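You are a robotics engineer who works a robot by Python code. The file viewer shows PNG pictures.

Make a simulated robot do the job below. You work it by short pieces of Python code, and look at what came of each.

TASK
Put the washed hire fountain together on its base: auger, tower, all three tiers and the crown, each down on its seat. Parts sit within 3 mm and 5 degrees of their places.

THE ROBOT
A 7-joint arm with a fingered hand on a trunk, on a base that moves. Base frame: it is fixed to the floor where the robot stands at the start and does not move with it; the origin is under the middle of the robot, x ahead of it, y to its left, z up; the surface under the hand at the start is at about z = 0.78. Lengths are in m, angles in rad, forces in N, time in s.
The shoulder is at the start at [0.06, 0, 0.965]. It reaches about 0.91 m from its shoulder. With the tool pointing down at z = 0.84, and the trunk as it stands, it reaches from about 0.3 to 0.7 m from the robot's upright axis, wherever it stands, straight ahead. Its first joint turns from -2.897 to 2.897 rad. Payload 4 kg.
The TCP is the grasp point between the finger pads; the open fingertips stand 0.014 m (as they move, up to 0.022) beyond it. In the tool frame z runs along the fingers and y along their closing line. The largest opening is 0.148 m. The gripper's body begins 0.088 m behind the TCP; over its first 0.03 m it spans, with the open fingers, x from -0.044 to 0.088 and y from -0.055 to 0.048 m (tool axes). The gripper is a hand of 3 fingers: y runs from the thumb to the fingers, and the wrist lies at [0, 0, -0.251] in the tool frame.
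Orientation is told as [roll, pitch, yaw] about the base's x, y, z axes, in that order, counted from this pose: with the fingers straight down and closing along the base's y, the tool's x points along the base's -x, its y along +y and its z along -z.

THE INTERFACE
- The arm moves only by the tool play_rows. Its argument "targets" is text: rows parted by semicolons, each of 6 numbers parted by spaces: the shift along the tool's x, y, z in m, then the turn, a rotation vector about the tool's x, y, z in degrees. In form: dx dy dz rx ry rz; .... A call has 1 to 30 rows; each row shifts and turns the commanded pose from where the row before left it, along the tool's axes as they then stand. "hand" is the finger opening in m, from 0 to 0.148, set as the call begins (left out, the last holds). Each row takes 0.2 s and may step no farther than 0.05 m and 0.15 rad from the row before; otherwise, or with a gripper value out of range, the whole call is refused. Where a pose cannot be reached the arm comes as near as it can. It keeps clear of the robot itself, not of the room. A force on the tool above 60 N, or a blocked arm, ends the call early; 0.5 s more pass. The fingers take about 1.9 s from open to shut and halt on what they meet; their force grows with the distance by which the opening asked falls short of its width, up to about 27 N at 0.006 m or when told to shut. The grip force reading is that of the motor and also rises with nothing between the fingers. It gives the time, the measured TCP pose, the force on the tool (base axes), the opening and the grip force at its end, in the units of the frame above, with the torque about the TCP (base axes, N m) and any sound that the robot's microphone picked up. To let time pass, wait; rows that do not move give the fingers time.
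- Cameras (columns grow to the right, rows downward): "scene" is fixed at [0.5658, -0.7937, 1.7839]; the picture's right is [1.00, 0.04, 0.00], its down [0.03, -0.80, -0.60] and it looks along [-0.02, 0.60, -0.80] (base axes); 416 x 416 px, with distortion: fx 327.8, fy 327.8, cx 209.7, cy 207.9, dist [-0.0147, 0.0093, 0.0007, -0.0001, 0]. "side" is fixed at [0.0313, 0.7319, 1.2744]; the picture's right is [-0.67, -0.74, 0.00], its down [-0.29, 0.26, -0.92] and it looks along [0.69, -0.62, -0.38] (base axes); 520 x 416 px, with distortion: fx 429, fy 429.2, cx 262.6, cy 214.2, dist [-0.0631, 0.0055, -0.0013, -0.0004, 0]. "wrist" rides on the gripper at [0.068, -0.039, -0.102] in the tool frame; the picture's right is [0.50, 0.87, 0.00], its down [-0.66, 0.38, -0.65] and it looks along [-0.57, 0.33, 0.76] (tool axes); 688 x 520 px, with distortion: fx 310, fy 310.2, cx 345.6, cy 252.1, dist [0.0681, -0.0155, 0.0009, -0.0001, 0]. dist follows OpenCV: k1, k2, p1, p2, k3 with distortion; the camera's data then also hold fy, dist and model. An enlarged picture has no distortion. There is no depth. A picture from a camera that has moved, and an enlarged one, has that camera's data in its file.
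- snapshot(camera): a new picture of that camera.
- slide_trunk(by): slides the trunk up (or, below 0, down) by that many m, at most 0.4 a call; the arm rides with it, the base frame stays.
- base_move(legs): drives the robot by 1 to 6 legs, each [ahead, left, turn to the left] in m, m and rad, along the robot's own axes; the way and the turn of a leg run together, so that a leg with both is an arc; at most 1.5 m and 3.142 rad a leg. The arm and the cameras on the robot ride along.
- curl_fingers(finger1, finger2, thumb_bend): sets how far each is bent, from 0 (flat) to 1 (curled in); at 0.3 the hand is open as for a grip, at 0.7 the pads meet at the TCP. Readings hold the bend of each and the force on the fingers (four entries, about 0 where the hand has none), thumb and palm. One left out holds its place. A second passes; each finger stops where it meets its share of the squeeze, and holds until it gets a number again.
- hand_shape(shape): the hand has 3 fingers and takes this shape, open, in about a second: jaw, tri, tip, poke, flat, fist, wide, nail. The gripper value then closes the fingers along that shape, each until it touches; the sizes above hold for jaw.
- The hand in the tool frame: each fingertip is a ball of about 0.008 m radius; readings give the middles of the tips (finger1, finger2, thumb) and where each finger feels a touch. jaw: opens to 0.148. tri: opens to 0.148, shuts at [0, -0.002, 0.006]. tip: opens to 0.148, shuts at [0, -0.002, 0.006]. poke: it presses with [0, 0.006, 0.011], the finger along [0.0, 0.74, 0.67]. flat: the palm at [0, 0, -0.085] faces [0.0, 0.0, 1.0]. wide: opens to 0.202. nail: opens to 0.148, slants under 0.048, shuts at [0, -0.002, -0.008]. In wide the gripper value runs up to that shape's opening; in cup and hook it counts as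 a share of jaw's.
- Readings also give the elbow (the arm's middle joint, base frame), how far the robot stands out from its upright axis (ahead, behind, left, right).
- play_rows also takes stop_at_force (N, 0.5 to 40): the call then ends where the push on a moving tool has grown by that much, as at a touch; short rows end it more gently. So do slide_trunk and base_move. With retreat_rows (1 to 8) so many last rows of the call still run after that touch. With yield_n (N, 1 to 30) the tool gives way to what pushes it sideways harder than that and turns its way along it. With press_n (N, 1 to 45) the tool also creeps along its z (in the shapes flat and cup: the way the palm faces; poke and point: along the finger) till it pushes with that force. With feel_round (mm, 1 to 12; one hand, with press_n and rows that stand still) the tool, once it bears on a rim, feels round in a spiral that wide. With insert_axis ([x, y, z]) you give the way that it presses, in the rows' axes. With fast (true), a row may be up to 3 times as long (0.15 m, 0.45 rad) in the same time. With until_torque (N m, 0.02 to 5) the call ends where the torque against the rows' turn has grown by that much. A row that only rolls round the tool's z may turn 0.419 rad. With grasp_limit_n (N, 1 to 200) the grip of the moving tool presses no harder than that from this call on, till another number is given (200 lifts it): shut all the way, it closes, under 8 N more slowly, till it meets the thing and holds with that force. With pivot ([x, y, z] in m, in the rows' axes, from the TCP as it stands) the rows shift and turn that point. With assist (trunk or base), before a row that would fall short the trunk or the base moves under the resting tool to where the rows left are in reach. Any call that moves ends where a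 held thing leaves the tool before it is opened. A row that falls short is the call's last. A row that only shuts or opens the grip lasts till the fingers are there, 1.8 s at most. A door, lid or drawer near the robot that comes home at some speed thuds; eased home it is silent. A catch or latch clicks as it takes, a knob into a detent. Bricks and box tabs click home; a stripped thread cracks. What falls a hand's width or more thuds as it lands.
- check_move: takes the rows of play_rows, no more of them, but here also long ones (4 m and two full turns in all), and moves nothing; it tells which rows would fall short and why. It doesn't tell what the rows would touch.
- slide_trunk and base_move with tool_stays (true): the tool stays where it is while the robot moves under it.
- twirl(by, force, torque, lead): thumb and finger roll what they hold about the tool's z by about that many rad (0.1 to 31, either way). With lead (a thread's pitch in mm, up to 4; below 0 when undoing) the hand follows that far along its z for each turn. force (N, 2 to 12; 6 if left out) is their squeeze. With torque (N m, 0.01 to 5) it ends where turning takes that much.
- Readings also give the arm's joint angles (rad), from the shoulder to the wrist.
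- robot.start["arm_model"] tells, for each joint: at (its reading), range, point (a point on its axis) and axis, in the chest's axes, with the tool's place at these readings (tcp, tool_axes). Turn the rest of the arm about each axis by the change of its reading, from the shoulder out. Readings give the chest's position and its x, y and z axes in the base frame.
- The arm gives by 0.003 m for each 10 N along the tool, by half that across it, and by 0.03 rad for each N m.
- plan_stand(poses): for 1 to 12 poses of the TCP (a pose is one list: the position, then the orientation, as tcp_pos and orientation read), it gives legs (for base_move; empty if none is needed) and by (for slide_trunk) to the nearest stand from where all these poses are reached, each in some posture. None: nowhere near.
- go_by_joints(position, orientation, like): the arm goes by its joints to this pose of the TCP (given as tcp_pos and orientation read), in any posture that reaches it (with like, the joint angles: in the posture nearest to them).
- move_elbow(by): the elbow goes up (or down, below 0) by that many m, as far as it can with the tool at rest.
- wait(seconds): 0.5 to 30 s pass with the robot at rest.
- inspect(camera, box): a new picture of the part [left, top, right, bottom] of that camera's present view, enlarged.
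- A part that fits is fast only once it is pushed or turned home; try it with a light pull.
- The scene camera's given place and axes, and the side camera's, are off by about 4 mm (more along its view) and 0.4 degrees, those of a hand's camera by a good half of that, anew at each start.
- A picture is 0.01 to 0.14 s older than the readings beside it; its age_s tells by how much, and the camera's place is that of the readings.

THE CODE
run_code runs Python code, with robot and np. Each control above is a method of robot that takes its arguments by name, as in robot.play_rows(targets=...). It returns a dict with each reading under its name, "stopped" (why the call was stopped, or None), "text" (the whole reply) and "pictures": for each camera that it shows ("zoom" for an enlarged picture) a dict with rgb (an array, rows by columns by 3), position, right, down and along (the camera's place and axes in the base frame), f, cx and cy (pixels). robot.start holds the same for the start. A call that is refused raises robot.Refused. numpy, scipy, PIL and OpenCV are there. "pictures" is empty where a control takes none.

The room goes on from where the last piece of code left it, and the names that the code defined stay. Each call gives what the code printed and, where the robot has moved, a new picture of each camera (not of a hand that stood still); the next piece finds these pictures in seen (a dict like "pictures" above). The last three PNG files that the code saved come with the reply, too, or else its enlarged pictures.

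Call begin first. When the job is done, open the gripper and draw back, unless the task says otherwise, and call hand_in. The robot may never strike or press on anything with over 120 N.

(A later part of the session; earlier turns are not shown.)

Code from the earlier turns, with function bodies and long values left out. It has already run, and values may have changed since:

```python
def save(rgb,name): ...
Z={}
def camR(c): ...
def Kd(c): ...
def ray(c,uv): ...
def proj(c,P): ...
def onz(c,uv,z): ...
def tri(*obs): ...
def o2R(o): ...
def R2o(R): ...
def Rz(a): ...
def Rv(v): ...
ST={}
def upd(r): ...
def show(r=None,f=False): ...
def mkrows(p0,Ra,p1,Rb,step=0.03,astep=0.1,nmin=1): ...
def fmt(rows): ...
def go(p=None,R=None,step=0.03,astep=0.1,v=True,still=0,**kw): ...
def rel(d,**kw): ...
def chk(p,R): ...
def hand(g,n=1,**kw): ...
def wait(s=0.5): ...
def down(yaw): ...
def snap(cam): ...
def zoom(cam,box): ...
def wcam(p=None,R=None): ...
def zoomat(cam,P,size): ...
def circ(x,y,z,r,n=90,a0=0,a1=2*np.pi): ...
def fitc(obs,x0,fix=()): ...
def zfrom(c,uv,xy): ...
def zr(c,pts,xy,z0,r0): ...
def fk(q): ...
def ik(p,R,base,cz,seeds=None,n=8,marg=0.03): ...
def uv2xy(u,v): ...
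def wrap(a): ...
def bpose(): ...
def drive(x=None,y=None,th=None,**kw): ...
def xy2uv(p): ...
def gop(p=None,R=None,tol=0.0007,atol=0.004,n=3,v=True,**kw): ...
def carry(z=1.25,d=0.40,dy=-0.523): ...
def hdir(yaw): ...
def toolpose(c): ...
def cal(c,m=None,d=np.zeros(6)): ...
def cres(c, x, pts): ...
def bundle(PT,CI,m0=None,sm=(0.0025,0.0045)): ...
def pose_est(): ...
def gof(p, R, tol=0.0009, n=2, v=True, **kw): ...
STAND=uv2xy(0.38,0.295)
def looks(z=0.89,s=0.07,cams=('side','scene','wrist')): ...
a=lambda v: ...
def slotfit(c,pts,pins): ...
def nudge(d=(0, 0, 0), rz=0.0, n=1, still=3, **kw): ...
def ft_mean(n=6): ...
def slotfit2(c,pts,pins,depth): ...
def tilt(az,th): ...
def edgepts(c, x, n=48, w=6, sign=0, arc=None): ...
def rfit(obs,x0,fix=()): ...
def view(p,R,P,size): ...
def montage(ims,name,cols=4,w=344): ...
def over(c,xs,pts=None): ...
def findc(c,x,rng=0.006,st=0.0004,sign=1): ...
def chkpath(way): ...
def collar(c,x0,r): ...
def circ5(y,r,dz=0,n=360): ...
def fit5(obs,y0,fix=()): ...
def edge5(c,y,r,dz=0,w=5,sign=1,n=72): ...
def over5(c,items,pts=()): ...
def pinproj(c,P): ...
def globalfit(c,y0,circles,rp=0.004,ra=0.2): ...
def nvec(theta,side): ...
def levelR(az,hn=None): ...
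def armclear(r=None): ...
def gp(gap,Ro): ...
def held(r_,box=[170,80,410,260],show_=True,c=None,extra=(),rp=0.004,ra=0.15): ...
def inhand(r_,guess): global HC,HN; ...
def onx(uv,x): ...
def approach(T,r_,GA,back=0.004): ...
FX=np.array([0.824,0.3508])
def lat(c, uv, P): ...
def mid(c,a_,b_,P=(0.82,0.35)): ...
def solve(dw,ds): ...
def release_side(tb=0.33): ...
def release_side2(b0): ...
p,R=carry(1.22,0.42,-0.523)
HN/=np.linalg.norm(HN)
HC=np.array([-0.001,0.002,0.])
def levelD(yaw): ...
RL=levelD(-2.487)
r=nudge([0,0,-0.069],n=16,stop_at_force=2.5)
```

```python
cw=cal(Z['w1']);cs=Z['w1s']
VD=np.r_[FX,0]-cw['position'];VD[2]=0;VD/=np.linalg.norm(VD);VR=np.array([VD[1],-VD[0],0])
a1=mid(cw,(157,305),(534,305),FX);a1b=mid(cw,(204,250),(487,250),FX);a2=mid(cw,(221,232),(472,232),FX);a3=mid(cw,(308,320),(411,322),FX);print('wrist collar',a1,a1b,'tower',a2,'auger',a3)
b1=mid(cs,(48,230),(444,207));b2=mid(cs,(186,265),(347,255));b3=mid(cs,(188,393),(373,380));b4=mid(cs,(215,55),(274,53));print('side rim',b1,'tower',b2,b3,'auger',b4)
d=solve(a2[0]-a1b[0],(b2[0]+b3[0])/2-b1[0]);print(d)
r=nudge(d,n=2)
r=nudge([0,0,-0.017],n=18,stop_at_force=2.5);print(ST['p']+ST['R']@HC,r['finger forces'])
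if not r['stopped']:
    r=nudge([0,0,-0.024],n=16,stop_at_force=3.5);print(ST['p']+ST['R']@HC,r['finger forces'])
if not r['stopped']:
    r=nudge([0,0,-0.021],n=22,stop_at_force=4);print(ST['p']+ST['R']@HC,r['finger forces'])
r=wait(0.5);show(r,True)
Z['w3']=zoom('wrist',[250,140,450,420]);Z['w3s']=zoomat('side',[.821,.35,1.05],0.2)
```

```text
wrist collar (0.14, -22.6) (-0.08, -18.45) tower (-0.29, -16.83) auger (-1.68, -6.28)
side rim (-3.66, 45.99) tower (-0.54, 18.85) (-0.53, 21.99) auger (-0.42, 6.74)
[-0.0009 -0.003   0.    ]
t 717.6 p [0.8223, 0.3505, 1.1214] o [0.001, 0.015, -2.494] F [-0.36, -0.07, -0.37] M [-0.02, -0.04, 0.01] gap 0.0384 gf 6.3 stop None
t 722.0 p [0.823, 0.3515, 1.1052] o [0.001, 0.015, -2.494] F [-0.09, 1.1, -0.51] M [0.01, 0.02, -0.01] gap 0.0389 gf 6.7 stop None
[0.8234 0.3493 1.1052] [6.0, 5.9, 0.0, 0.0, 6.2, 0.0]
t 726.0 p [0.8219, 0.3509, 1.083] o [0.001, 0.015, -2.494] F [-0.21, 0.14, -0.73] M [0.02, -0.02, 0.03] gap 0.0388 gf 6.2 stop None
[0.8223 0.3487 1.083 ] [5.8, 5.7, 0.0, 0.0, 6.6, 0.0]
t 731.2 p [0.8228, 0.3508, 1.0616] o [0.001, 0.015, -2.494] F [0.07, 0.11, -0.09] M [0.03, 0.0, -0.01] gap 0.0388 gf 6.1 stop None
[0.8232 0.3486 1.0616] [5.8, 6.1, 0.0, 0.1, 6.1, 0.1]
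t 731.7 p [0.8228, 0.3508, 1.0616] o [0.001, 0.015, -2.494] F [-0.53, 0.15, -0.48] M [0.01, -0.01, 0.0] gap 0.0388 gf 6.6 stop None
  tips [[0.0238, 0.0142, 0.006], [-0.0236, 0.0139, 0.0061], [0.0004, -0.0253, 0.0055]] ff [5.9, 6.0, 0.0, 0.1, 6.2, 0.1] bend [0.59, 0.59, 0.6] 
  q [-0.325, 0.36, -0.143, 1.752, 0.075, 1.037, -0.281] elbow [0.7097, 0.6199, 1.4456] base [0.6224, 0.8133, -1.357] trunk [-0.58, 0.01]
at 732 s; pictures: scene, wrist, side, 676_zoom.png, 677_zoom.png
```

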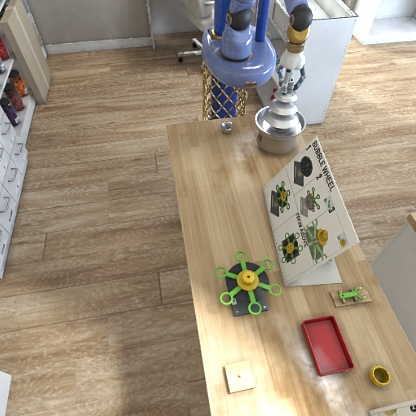

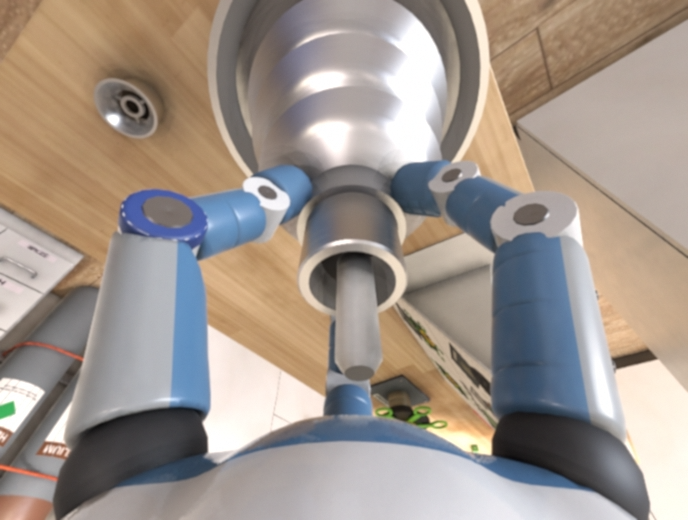

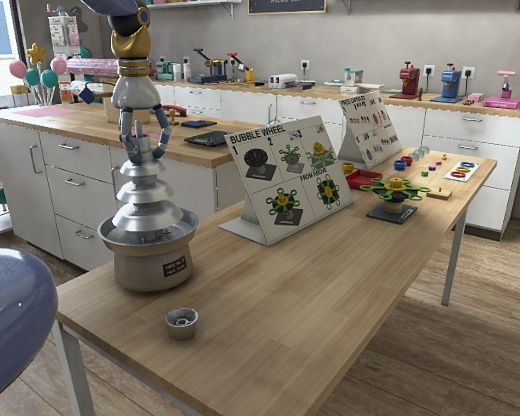

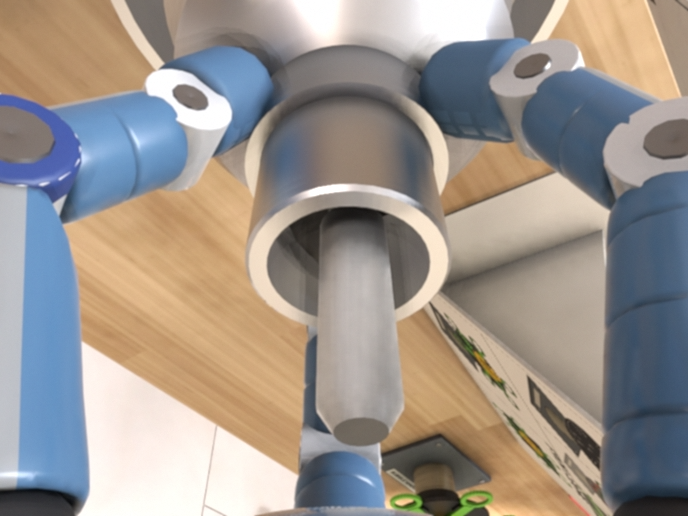

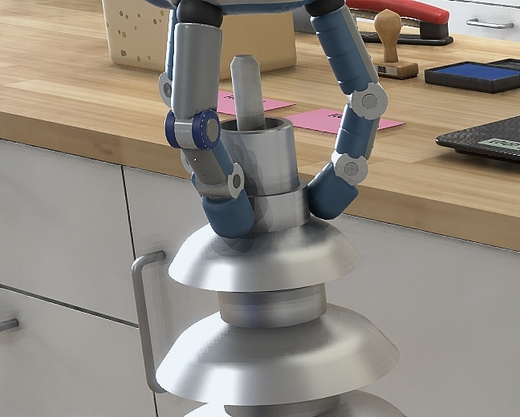

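```python
r=nudge([0,0,-0.006],n=10,stop_at_force=4);r=wait(0.5);show(r,True)
Z['w3s']=zoomat('side',[.821,.35,1.05],0.2)
```

```text
t 733.4 p [0.8225, 0.351, 1.0612] o [0.003, 0.015, -2.496] F [-0.9, -0.2, 1.0] M [0.0, -0.01, -0.02] gap 0.0387 gf 6.7 stop stopped in row 6: the force on the tool changed by as much as was asked; the commanded pose now lies on the row's line, as far along as the tool got
t 733.9 p [0.8225, 0.351, 1.0612] o [0.003, 0.015, -2.494] F [-0.44, 0.39, 0.93] M [0.01, 0.01, -0.04] gap 0.0387 gf 6.4 stop None
  tips [[0.0247, 0.0141, 0.0058], [-0.0244, 0.0153, 0.0061], [0.0004, -0.0253, 0.0055]] ff [5.6, 6.1, 0.1, 0.1, 5.8, 0.0] bend [0.59, 0.59, 0.6] 
  q [-0.325, 0.36, -0.141, 1.754, 0.077, 1.033, -0.281] elbow [0.7097, 0.6199, 1.4456] base [0.6223, 0.8133, -1.357] trunk [-0.58, 0.01]
at 734 s; pictures: scene, wrist, side, 681_zoom.png
```

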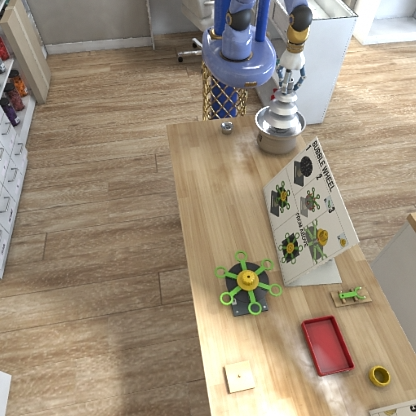

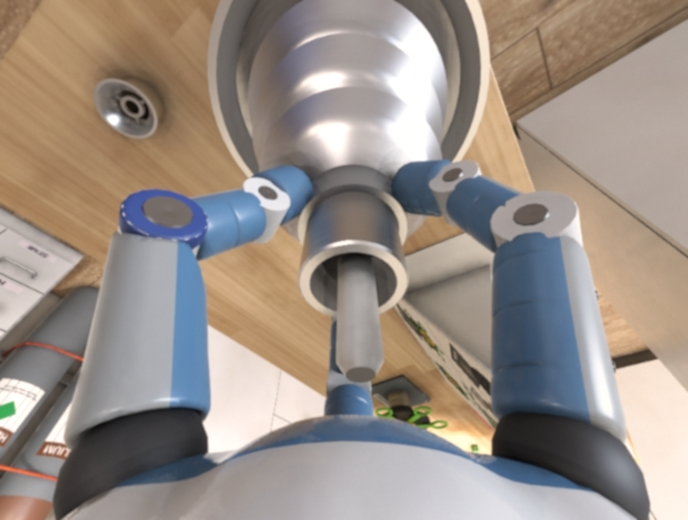

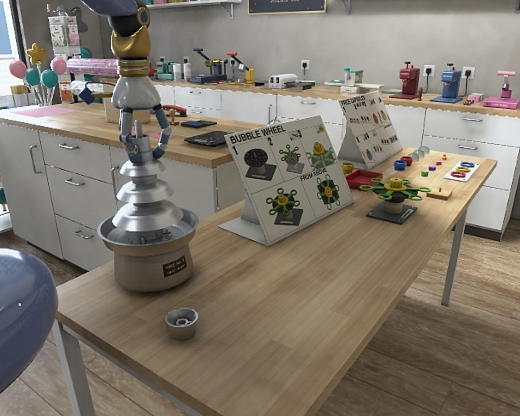

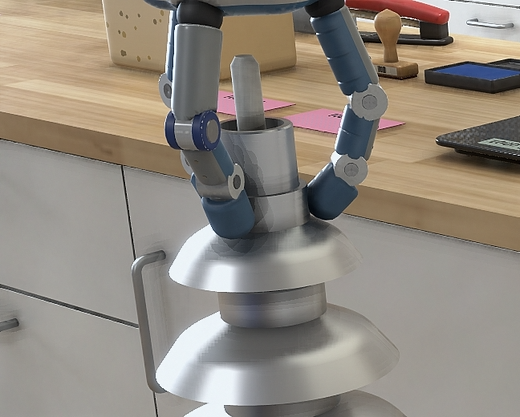

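```python
r=hand(0.05,n=3);r=hand(0.08,n=3,grasp_limit_n=200);show(r,True)
r=nudge([0,0,0.10],n=8)
Z['u3']=zoom('wrist',[290,110,410,230])
Z['u4']=zoomat('side',[.821,.35,1.02],0.26)
Z['cr3']=zoomat('side',[.597,.416,.797],0.06)
```

```text
t 736.8 p [0.8219, 0.3504, 1.0609] o [0.001, 0.015, -2.494] F [0.16, -0.07, 0.0] M [0.0, 0.02, -0.02] gap 0.0791 gf 0.1 stop None
  tips [[0.0407, 0.0234, 0.0061], [-0.041, 0.0238, 0.0061], [-0.0002, -0.0474, 0.0061]] ff [0.1, 0.0, 0.1, 0.0, 0.1, 0.1] bend [0.49, 0.49, 0.49] 
  q [-0.325, 0.36, -0.141, 1.754, 0.077, 1.033, -0.283] elbow [0.7097, 0.6199, 1.4456] base [0.6224, 0.8133, -1.357] trunk [-0.58, 0.01]
t 739.1 p [0.8215, 0.3502, 1.1616] o [0.001, 0.015, -2.494] F [0.48, 0.19, 0.52] M [0.01, 0.01, -0.02] gap 0.0791 gf 0.0 stop None
at 739 s; pictures: scene, wrist, side, 686_zoom.png, 687_zoom.png, 688_zoom.png
```

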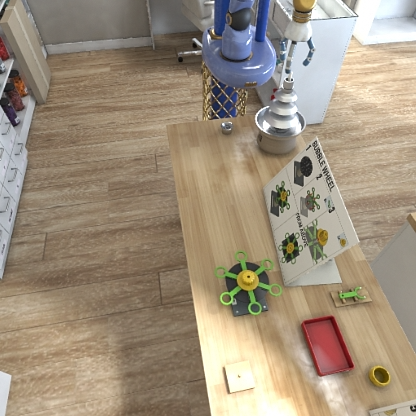

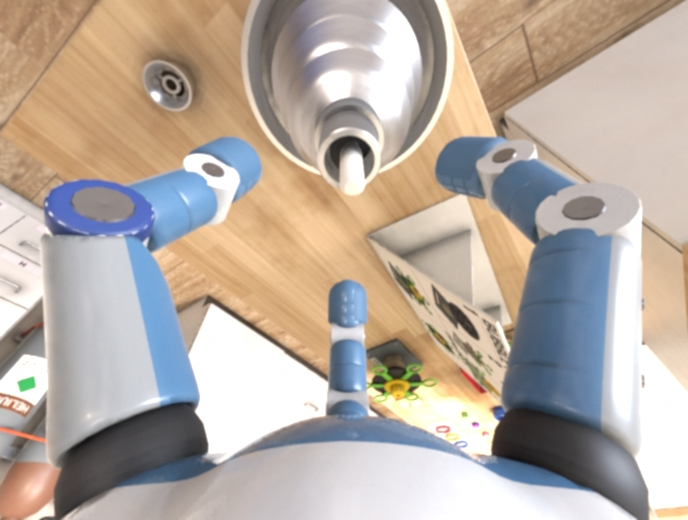

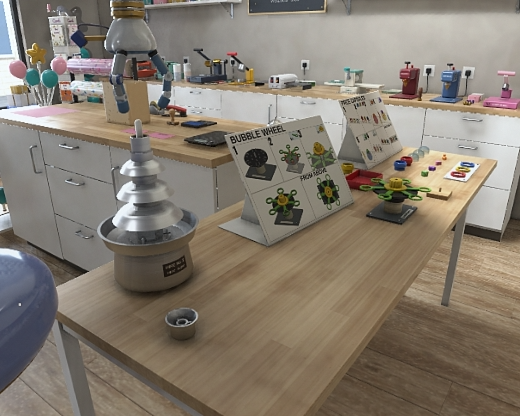

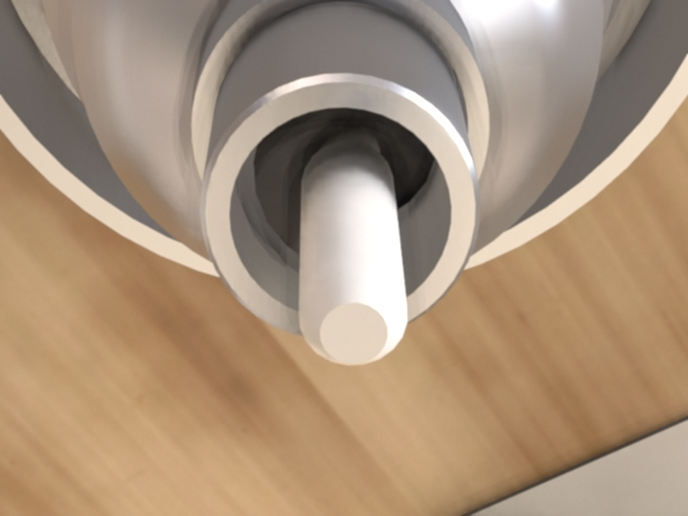

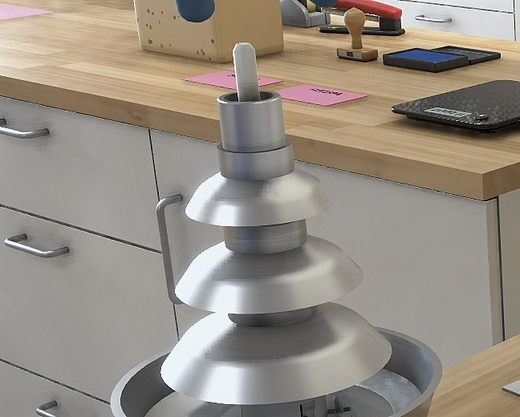

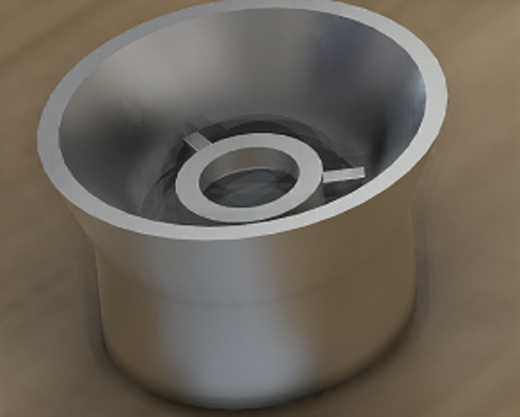

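```python
c=cal(Z['u3']);xt,e=rfit([(c,[(230,212),(451,212),(341,108),(260,140),(420,140),(262,282),(425,275)])],[.824,.351,1.092,.0148],fix=(2,));print('tower top',xt,e,'auger',onz(c,(354,334),1.125))
CRN=np.array([0.6002,0.4156,0.814])
r=go([0.66,0.39,1.16],down(-2.3),step=0.02)
r=go(CRN+[0,0,0.2],down(-2.3),step=0.02);print(r['joint angles'])
r=hand(0.09,n=2)
r=gof(CRN+[0,0,0.035],down(-2.3),step=0.015,n=1);show(r,True)
c=cal(zoomat('wrist',CRN,0.08));x,e,pts=findc(c,[*CRN,0.029],rng=0.005,st=0.0005,sign=-1);print(x,e,len(pts),c['T'][0]);save(over(c,[x],pts),'m.png')
```

```text
tower top [0.8225 0.3493 1.092  0.0149] 0.86 auger [0.8237 0.3487 1.125 ]
t 741.4 p [0.6625, 0.389, 1.1615] o [-0.002, -0.003, -2.295] F [0.3, -0.4, -0.4] M [-0.03, 0.0, -0.01] gap 0.0791 gf 0.0 stop None
  err 0.0031 0.0062
t 743.7 p [0.6, 0.417, 1.0139] o [-0.003, -0.001, -2.305] F [0.4, 0.0, -0.6] M [-0.02, 0.01, 0.01] gap 0.0791 gf 0.0 stop None
[0.021, 0.173, -0.316, 2.206, 0.073, 0.775, -1.007]
t 748.2 p [0.6, 0.415, 0.8488] o [0.001, 0.006, -2.295] F [-0.08, -0.09, 0.24] M [-0.02, -0.03, 0.0] gap 0.0895 gf 0.1 stop None
t 748.2 p [0.6, 0.415, 0.8488] o [0.001, 0.006, -2.295] F [-0.08, -0.09, 0.24] M [-0.02, -0.03, 0.0] gap 0.0895 gf 0.1 stop None
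  tips [[0.0454, 0.0256, 0.0061], [-0.0462, 0.0259, 0.0064], [-0.0006, -0.0523, 0.0059]] ff [0.1, 0.0, 0.1, 0.0, 0.0, 0.1] bend [0.46, 0.46, 0.46] 
  q [0.183, 0.609, -0.15, 2.262, 0.316, 0.293, -1.241] elbow [0.6352, 0.5336, 1.4003] base [0.6224, 0.8133, -1.357] trunk [-0.58, 0.01]
[0.6009 0.4153 0.814  0.029 ] 0.02 45 [0.6    0.4157 0.8488]
at 748 s; pictures: scene, wrist, side, m.png
```

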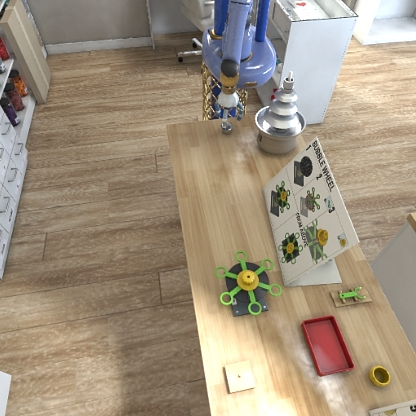

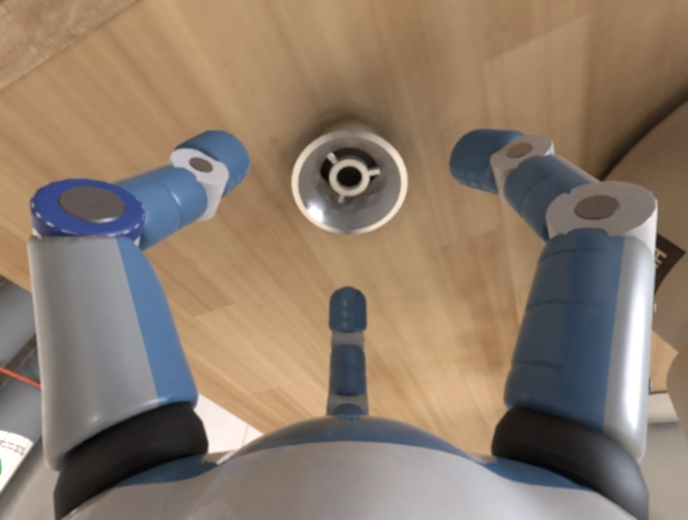

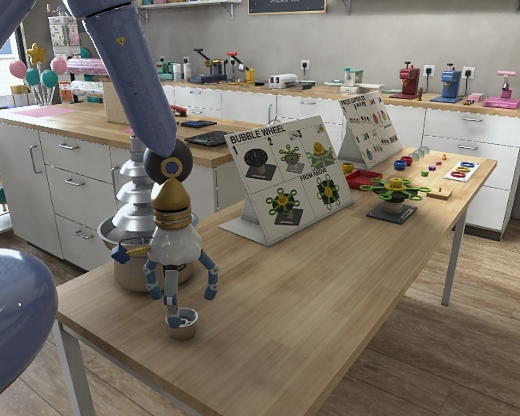

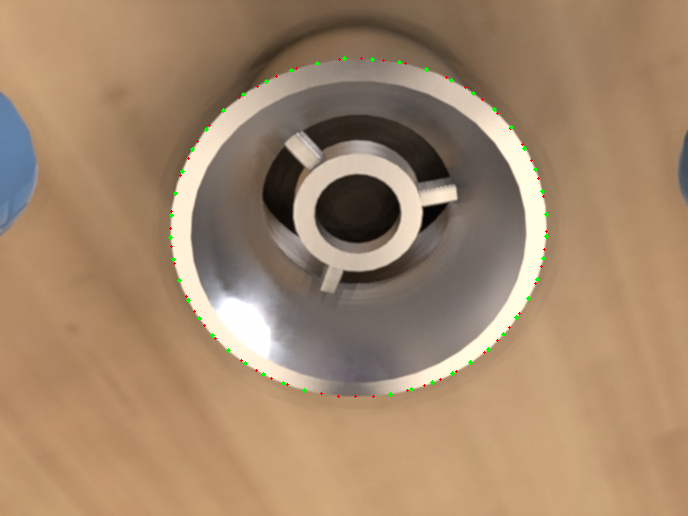

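```python
d=np.r_[x[:2]-c['T'][0][:2],0.7985-c['T'][0][2]];print(d)
r=nudge(d,n=14,stop_at_force=3);show(r,True)
c=cal(zoomat('wrist',CRN,0.09));x,e,pts=findc(c,[*x[:3],0.029],rng=0.003,st=0.0005,sign=-1);print(x,e,len(pts),c['T'][0])
if np.linalg.norm(x[:2]-c['T'][0][:2])<0.003:
    r=hand(0.0,n=2,grasp_limit_n=8);r=wait(0.5);show(r,True);print(r.get('touch'))
    r=nudge([0,0,0.03],n=6);show(r,True)
    HC=np.array([0,0,-0.0155]);HN=np.array([0,0,-1.])
    y,HC,HN,c=held(.0256,box=[250,150,450,340],ra=0.08)
    Z['cr4']=zoomat('side',[.597,.416,.83],0.1)
```

```text
[ 0.001  -0.0004 -0.0503]
t 751.8 p [0.6017, 0.4129, 0.8] o [0.006, -0.002, -2.298] F [0.09, -0.25, 0.18] M [0.01, -0.06, 0.0] gap 0.0895 gf 0.1 stop None
t 751.8 p [0.6017, 0.4129, 0.8] o [0.006, -0.002, -2.298] F [0.09, -0.25, 0.18] M [0.01, -0.06, 0.0] gap 0.0895 gf 0.1 stop None
  tips [[0.0454, 0.0256, 0.0061], [-0.0462, 0.0259, 0.0064], [-0.0006, -0.0523, 0.0059]] ff [0.0, 0.0, 0.0, 0.0, 0.1, 0.0] bend [0.46, 0.46, 0.46] 
  q [0.253, 0.759, -0.07, 2.227, 0.335, 0.162, -1.264] elbow [0.6231, 0.502, 1.3627] base [0.6224, 0.8133, -1.357] trunk [-0.58, 0.01]
[0.6011 0.4148 0.814  0.0292] 0.23 43 [0.6009 0.4134 0.7995]
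t 754.8 p [0.6017, 0.4129, 0.7999] o [0.006, -0.002, -2.298] F [-0.07, 0.17, 0.52] M [0.0, 0.0, 0.0] gap 0.0395 gf 8.3 stop None
  tips [[0.024, 0.0139, 0.0058], [-0.0239, 0.0142, 0.0053], [0.0001, -0.0269, 0.0059]] ff [7.2, 6.7, 0.1, 0.0, 6.8, 0.0] bend [0.59, 0.6, 0.59] 
  q [0.253, 0.759, -0.07, 2.227, 0.335, 0.162, -1.264] elbow [0.6231, 0.502, 1.3627] base [0.6224, 0.8133, -1.357] trunk [-0.58, 0.01]
[[0.0195, 0.0104, 0.0056], [-0.0193, 0.0106, 0.0062], [-0.0001, -0.0213, 0.0048]]
t 756.7 p [0.6013, 0.414, 0.8294] o [0.005, 0.001, -2.296] F [-0.14, 0.15, -0.27] M [-0.01, -0.01, 0.01] gap 0.0398 gf 8.2 stop None
t 756.7 p [0.6013, 0.414, 0.8294] o [0.005, 0.001, -2.296] F [-0.14, 0.15, -0.27] M [-0.01, -0.01, 0.01] gap 0.0398 gf 8.2 stop None
  tips [[0.024, 0.0139, 0.0058], [-0.0239, 0.0142, 0.0053], [0.0001, -0.0269, 0.0059]] ff [7.4, 6.8, 0.1, 0.1, 6.9, 0.0] bend [0.59, 0.6, 0.59] 
  q [0.218, 0.668, -0.108, 2.251, 0.318, 0.234, -1.243] elbow [0.6301, 0.5188, 1.384] base [0.6224, 0.8133, -1.357] trunk [-0.58, 0.01]
held [ 0.6023  0.4149  0.8454 -0.0135  0.0113] -3.97 0.2 49 in hand [ 0.0016  0.0007 -0.0162] theta -1.0 side 0.3
at 757 s; pictures: scene, wrist, side, held.png
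```

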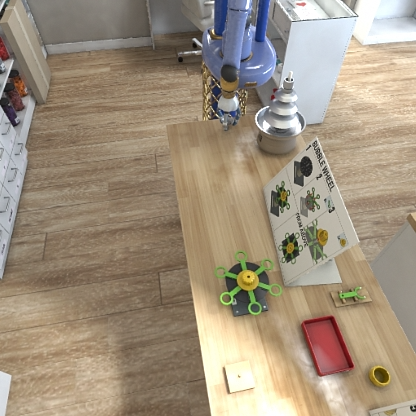

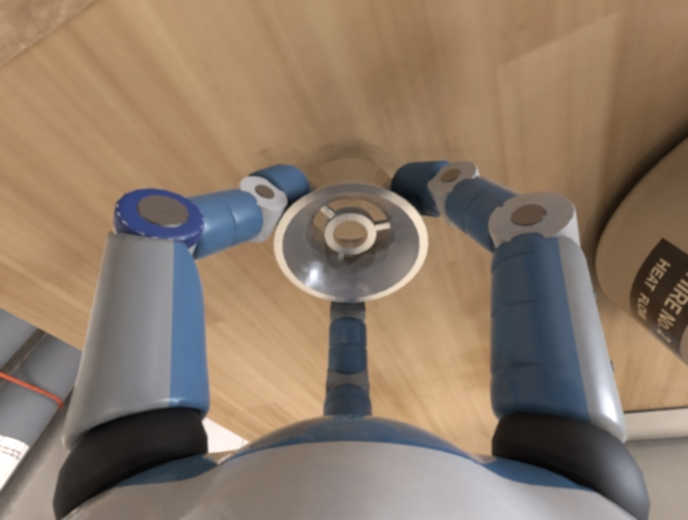

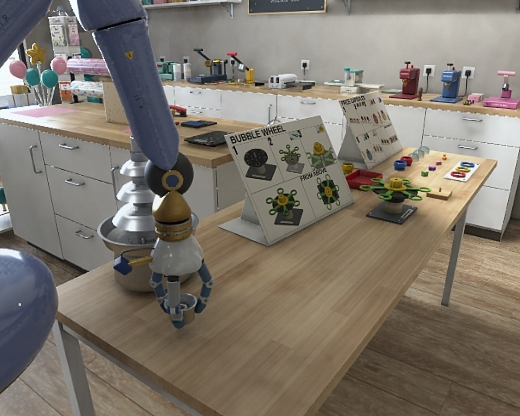

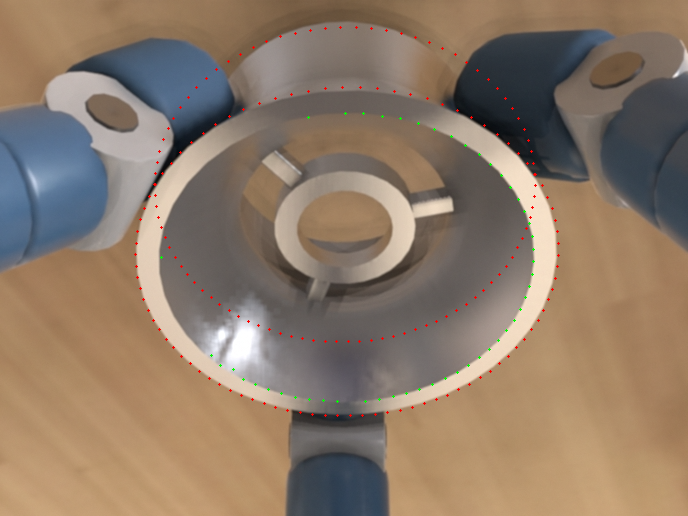

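```python
HC=np.array([0.0005,0.001,-0.0145]);HN=np.array([0.005,0.002,-1.]);HN/=np.linalg.norm(HN)
RL=levelD(-2.487)
r=go([0.63,0.37,1.0],down(-2.4),step=0.02,astep=0.04)
r=go([0.69,0.35,1.18],RL,step=0.02,astep=0.04);print(r['joint angles'])
r=gof(np.array([0.8232,0.3495,1.185])-RL@HC,RL,step=0.012,astep=0.05,n=1);print(r['joint angles'])
r=nudge([0,0,-0.036],n=12,stop_at_force=2.5);show(r,True)
Z['w1']=zoom('wrist',[270,140,430,310]);Z['w1s']=zoomat('side',[.821,.35,1.112],0.08);Z['w1c']=zoomat('scene',[.821,.35,1.112],0.10)
```

```text
t 759.0 p [0.6313, 0.3703, 0.9998] o [-0.005, -0.003, -2.403] F [-0.4, -0.3, 0.3] M [-0.01, 0.01, -0.02] gap 0.0398 gf 7.8 stop None
t 761.3 p [0.688, 0.3491, 1.1797] o [0.006, 0.006, -2.483] F [-0.6, -0.4, 0.1] M [0.02, 0.01, 0.0] gap 0.0398 gf 7.8 stop None
  err 0.0022 0.0057
[-0.218, 0.164, -0.351, 1.653, 0.065, 1.333, -0.586]
t 765.5 p [0.8231, 0.35, 1.1692] o [-0.004, 0.011, -2.49] F [0.22, -0.21, -0.71] M [-0.01, 0.01, 0.02] gap 0.0396 gf 8.0 stop None
[-0.394, 0.281, -0.227, 1.524, 0.072, 1.349, -0.276]
t 768.7 p [0.8227, 0.3507, 1.1332] o [-0.004, 0.011, -2.49] F [0.21, 0.07, -0.37] M [-0.02, -0.01, -0.01] gap 0.0393 gf 7.6 stop None
t 768.7 p [0.8227, 0.3507, 1.1332] o [-0.004, 0.011, -2.49] F [0.21, 0.07, -0.37] M [-0.02, -0.01, -0.01] gap 0.0393 gf 7.6 stop None
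  tips [[0.024, 0.0139, 0.0058], [-0.024, 0.0132, 0.0061], [0.0001, -0.0269, 0.0059]] ff [7.3, 6.5, 0.0, 0.0, 7.0, 0.0] bend [0.59, 0.6, 0.59] 
  q [-0.393, 0.298, -0.222, 1.613, 0.077, 1.244, -0.281] elbow [0.706, 0.6444, 1.4577] base [0.6224, 0.8133, -1.357] trunk [-0.58, 0.01]
at 769 s; pictures: scene, wrist, side, 712_zoom.png, 713_zoom.png, 714_zoom.png
```

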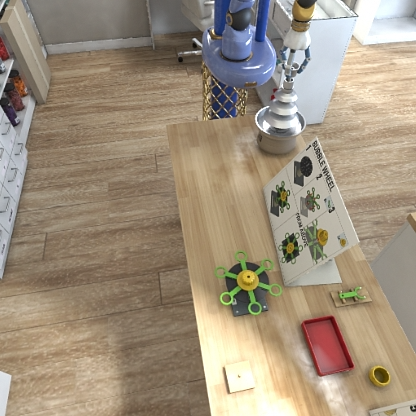

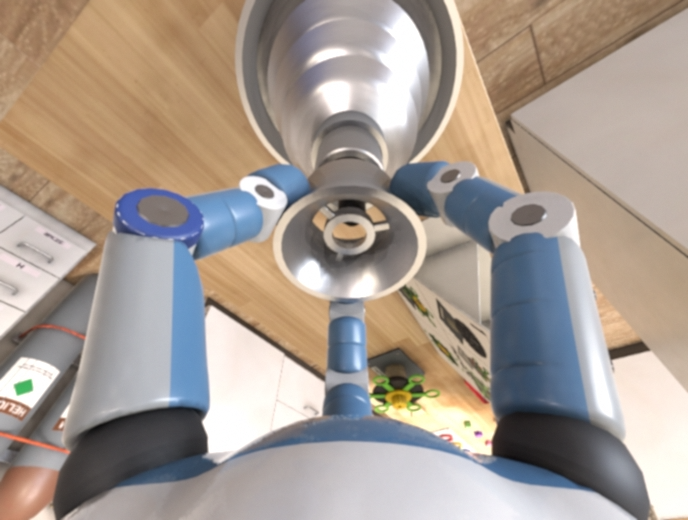

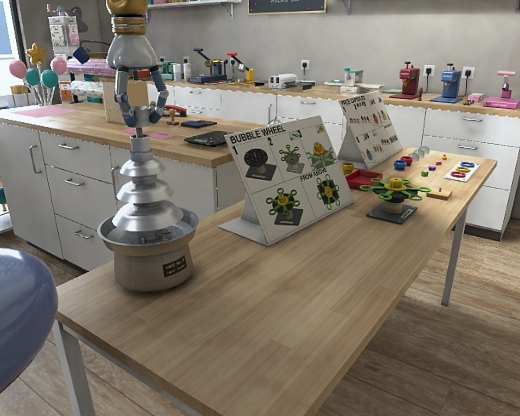

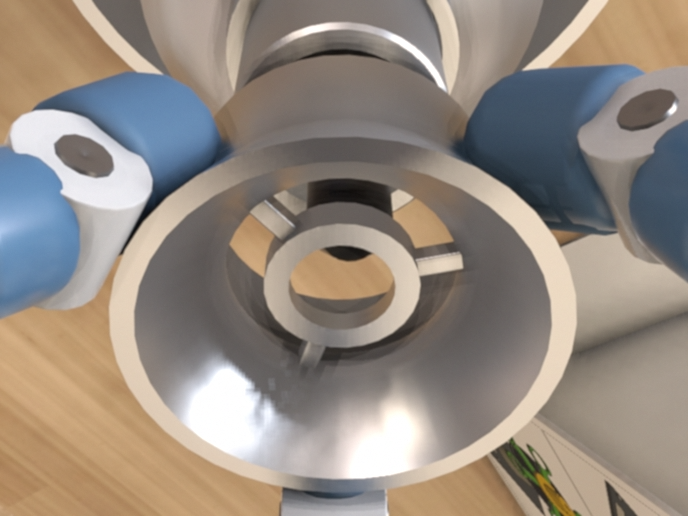

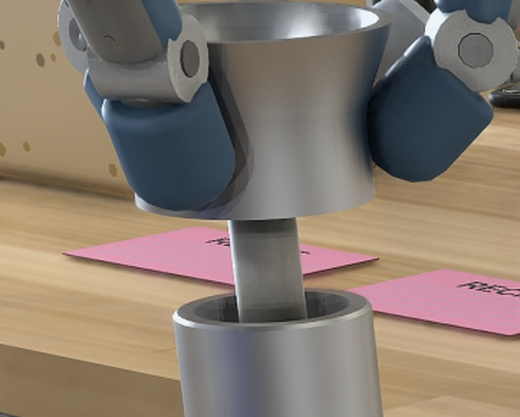

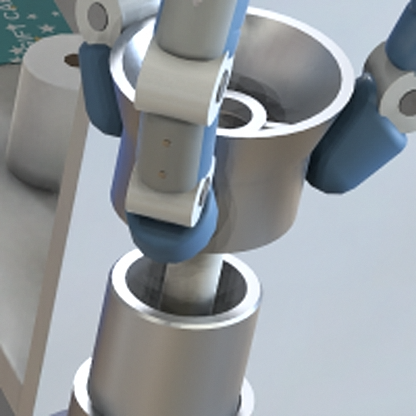

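```python
cw=cal(Z['w1']);cs=Z['w1s']
a1=mid(cw,(264,288),(421,288),FX);a1b=mid(cw,(109,315),(577,315),FX);a2=mid(cw,(262,62),(428,62),FX);a3=mid(cw,(307,195),(392,195),FX);print('wrist ring',a1,'rim',a1b,'tower',a2,'auger',a3)
b1=mid(cs,(135,203),(373,191));b2=mid(cs,(173,320),(373,309));b4=mid(cs,(231,235),(298,233));print('side crown',b1,'tower',b2,'auger',b4)
d=solve((a2[0]+a3[0])/2-a1[0],(b2[0]+b4[0])/2-b1[0]);print(d)
r=nudge(d,n=2)
r=nudge([0,0,-0.018],n=18,stop_at_force=2.5);show(r,True)
Z['w1']=zoom('wrist',[270,140,430,310]);Z['w1s']=zoomat('side',[.821,.35,1.10],0.08);Z['w1c']=zoomat('scene',[.821,.35,1.10],0.10)
```

```text
wrist ring (0.77, -10.37) rim (0.81, -28.0) tower (0.02, -15.52) auger (-0.41, -6.44)
side crown (-1.62, 22.43) tower (-0.56, 19.07) auger (-0.57, 6.33)
[ 0.0005 -0.0014  0.    ]
t 769.8 p [0.8229, 0.348, 1.1337] o [-0.004, 0.011, -2.49] F [0.28, -0.29, -0.71] M [-0.03, 0.0, 0.01] gap 0.0389 gf 8.2 stop None
t 774.2 p [0.8237, 0.3487, 1.1163] o [-0.004, 0.011, -2.49] F [-0.19, -0.16, -0.82] M [0.0, -0.01, 0.01] gap 0.0393 gf 7.3 stop None
t 774.2 p [0.8237, 0.3487, 1.1163] o [-0.004, 0.011, -2.49] F [-0.19, -0.16, -0.82] M [0.0, -0.01, 0.01] gap 0.0393 gf 7.3 stop None
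  tips [[0.0237, 0.0137, 0.0068], [-0.0242, 0.0127, 0.0057], [0.0001, -0.0269, 0.0059]] ff [7.3, 7.1, 0.0, 0.0, 7.5, 0.0] bend [0.59, 0.6, 0.59] 
  q [-0.387, 0.316, -0.218, 1.644, 0.08, 1.196, -0.286] elbow [0.7066, 0.6375, 1.4554] base [0.6224, 0.8133, -1.357] trunk [-0.58, 0.01]
at 774 s; pictures: scene, wrist, side, 718_zoom.png, 719_zoom.png, 720_zoom.png
```

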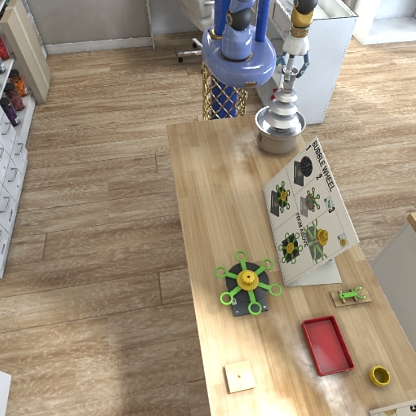

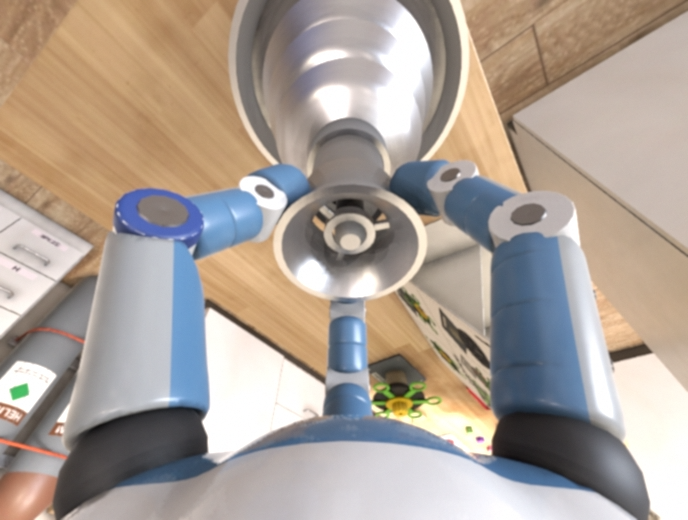

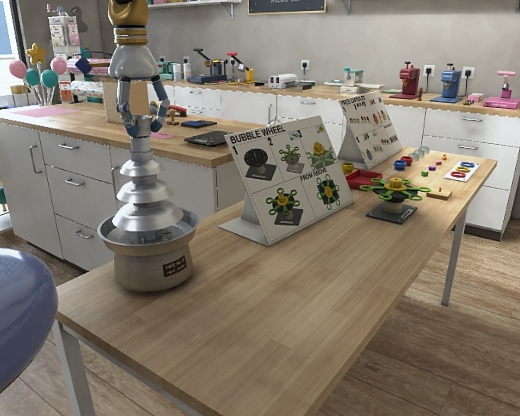

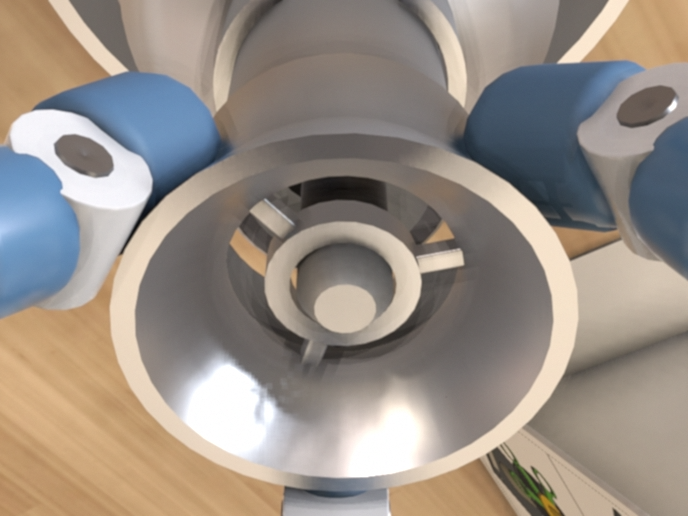

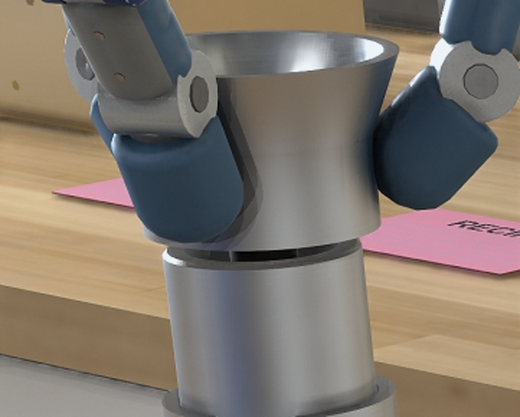

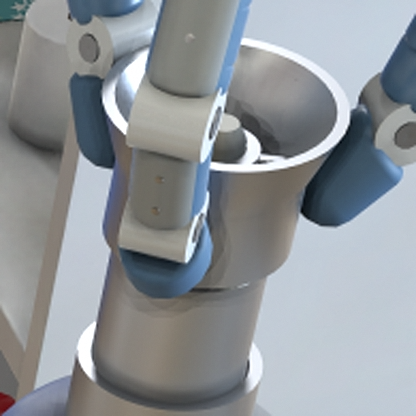

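```python
cw=cal(Z['w1']);cs=Z['w1s']
a1=mid(cw,(265,288),(422,288),FX);a2=mid(cw,(213,92),(467,92),FX);print('wrist ring',a1,'small collar',a2)
b1=mid(cs,(144,234),(381,222));b2=mid(cs,(163,260),(363,250));print('side crown',b1,'tower',b2)
d=solve(np.clip(a2[0]-a1[0],-.6,.6),b2[0]-b1[0]);print(d)
if np.linalg.norm(d)>0.0005: r=nudge(d,n=2)
r=nudge([0,0,-0.027],n=27,stop_at_force=4);r=wait(0.5);show(r,True)
Z['w1']=zoom('wrist',[270,140,430,330]);Z['w1s']=zoomat('side',[.821,.35,1.09],0.09)
```

```text
wrist ring (-1.01, -10.12) small collar (-0.61, -21.46)
side crown (0.0, 22.49) tower (-0.51, 19.02)
[-0.0002  0.0007  0.    ]
t 775.3 p [0.8227, 0.3489, 1.1172] o [-0.004, 0.011, -2.49] F [0.16, -0.03, -0.43] M [0.0, 0.05, 0.0] gap 0.0397 gf 7.8 stop None
t 781.0 p [0.8234, 0.3494, 1.0947] o [-0.004, 0.011, -2.49] F [-1.6, -0.7, 0.4] M [-0.02, 0.03, -0.02] gap 0.0396 gf 7.9 stop stopped in row 26: the force on the tool changed by as much as was asked; the commanded pose now lies on the row's line, as far along as the tool got
t 781.5 p [0.8234, 0.3494, 1.0947] o [-0.004, 0.011, -2.49] F [-0.74, 0.21, 1.15] M [-0.07, 0.03, -0.03] gap 0.0396 gf 7.6 stop None
  tips [[0.0237, 0.0137, 0.0068], [-0.0234, 0.013, 0.0058], [0.0001, -0.0269, 0.0059]] ff [7.1, 6.8, 0.1, 0.0, 7.6, 0.1] bend [0.59, 0.6, 0.59] 
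  q [-0.428, 0.337, -0.264, 1.689, 0.103, 1.134, -0.304] elbow [0.7145, 0.6348, 1.4519] base [0.6224, 0.8133, -1.357] trunk [-0.58, 0.01]
at 781 s; pictures: scene, wrist, side, 725_zoom.png, 726_zoom.png
```

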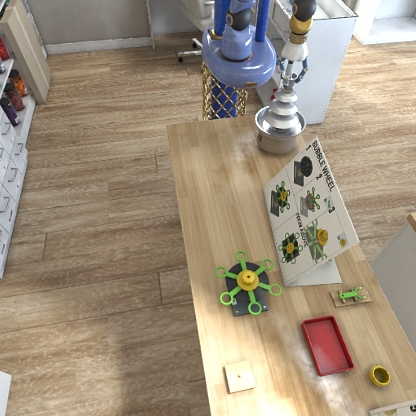

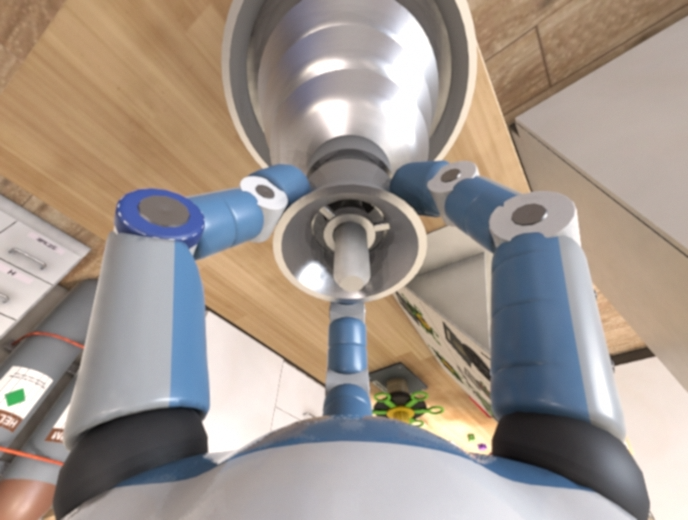

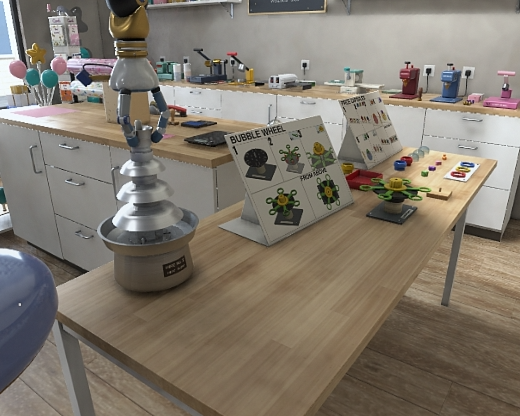

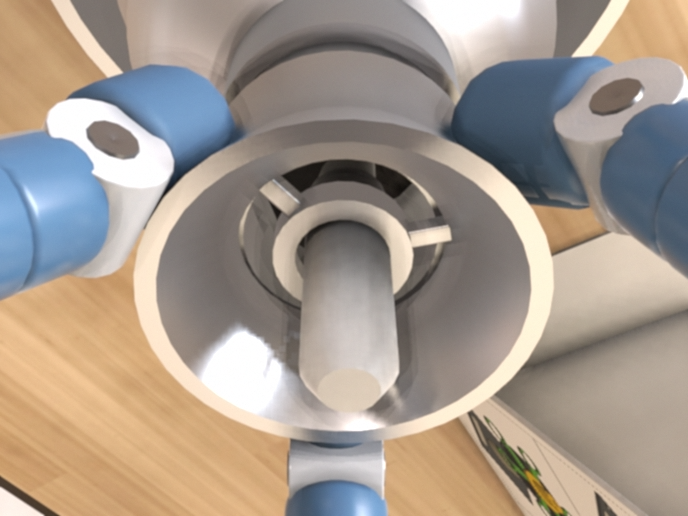

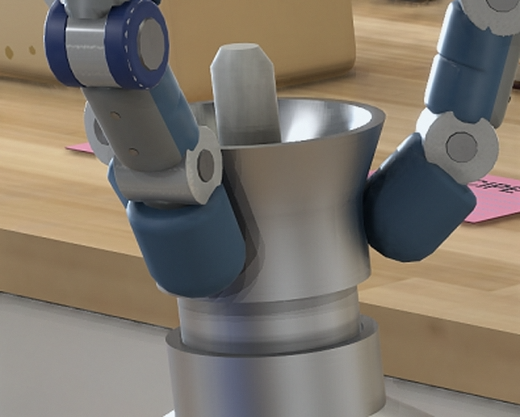

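```python
r=hand(0.055,n=3); show(r,True)
r=hand(0.09,n=3,grasp_limit_n=200); show(r,True)
```

```text
t 783.0 p [0.8236, 0.3494, 1.0943] o [-0.004, 0.011, -2.49] F [-0.15, -0.03, 0.62] M [0.0, 0.04, 0.03] gap 0.0546 gf 0.0 stop None
  tips [[0.0309, 0.0188, 0.006], [-0.0309, 0.0166, 0.0066], [0.0001, -0.0355, 0.0058]] ff [0.0, 0.0, 0.1, 0.0, 0.0, 0.0] bend [0.55, 0.55, 0.55] 
  q [-0.426, 0.337, -0.264, 1.689, 0.103, 1.134, -0.304] elbow [0.7145, 0.6348, 1.4519] base [0.6224, 0.8133, -1.357] trunk [-0.58, 0.01]
t 784.4 p [0.8236, 0.3494, 1.0943] o [-0.004, 0.011, -2.49] F [0.13, -0.02, -0.04] M [0.0, 0.05, 0.01] gap 0.0896 gf 0.0 stop None
  tips [[0.0448, 0.0263, 0.0063], [-0.0464, 0.0264, 0.0059], [0.0004, -0.0529, 0.0056]] ff [0.1, 0.1, 0.0, 0.1, 0.1, 0.1] bend [0.46, 0.46, 0.46] 
  q [-0.426, 0.337, -0.264, 1.689, 0.103, 1.134, -0.304] elbow [0.7145, 0.6348, 1.4519] base [0.6224, 0.8133, -1.357] trunk [-0.58, 0.01]
at 784 s; pictures: scene, wrist, side
```

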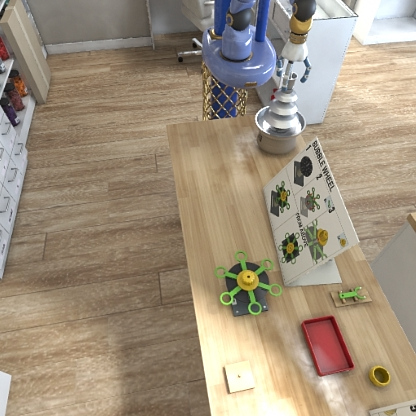

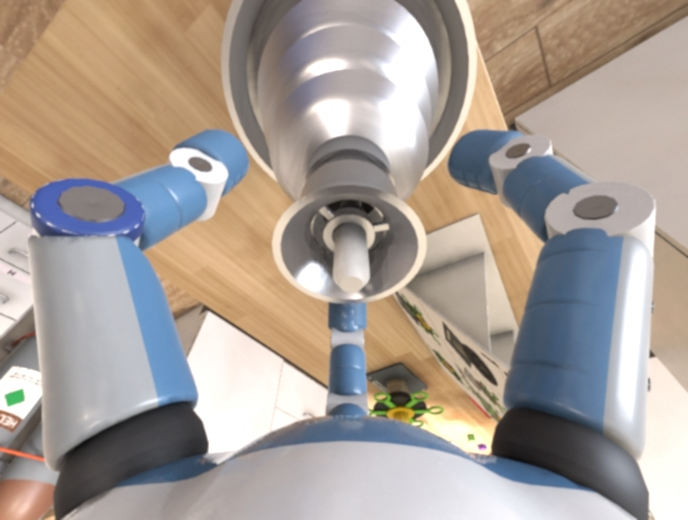

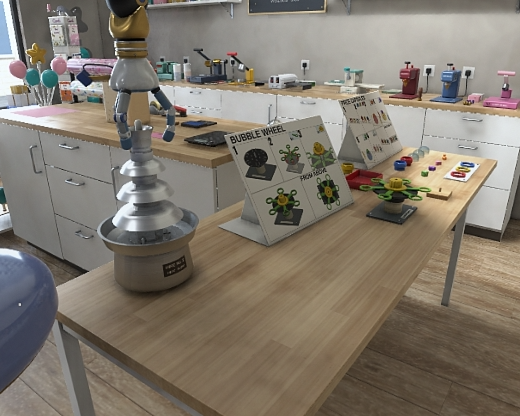

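```python
r=nudge([0,0,0.11],n=9); show(r,True)
zoomat('side',[.821,.35,1.02],0.3)
zoomat('side',[.821,.35,1.09],0.12)
zoomat('scene',[.821,.35,1.0],0.3)
```

```text
t 786.9 p [0.823, 0.3513, 1.2046] o [-0.004, 0.011, -2.49] F [-0.15, 0.0, 0.29] M [0.02, 0.0, 0.01] gap 0.0896 gf 0.0 stop None
t 786.9 p [0.823, 0.3513, 1.2046] o [-0.004, 0.011, -2.49] F [-0.15, 0.0, 0.29] M [0.02, 0.0, 0.01] gap 0.0896 gf 0.0 stop None
  tips [[0.0448, 0.0263, 0.0063], [-0.0464, 0.0264, 0.0059], [0.0004, -0.0529, 0.0056]] ff [0.0, 0.0, 0.1, 0.1, 0.0, 0.0] bend [0.46, 0.46, 0.46] 
  q [-0.417, 0.274, -0.26, 1.433, 0.077, 1.45, -0.279] elbow [0.7002, 0.6506, 1.4612] base [0.6224, 0.8133, -1.357] trunk [-0.58, 0.01]
at 787 s; pictures: scene, wrist, side, 732_zoom.png, 733_zoom.png, 734_zoom.png
```

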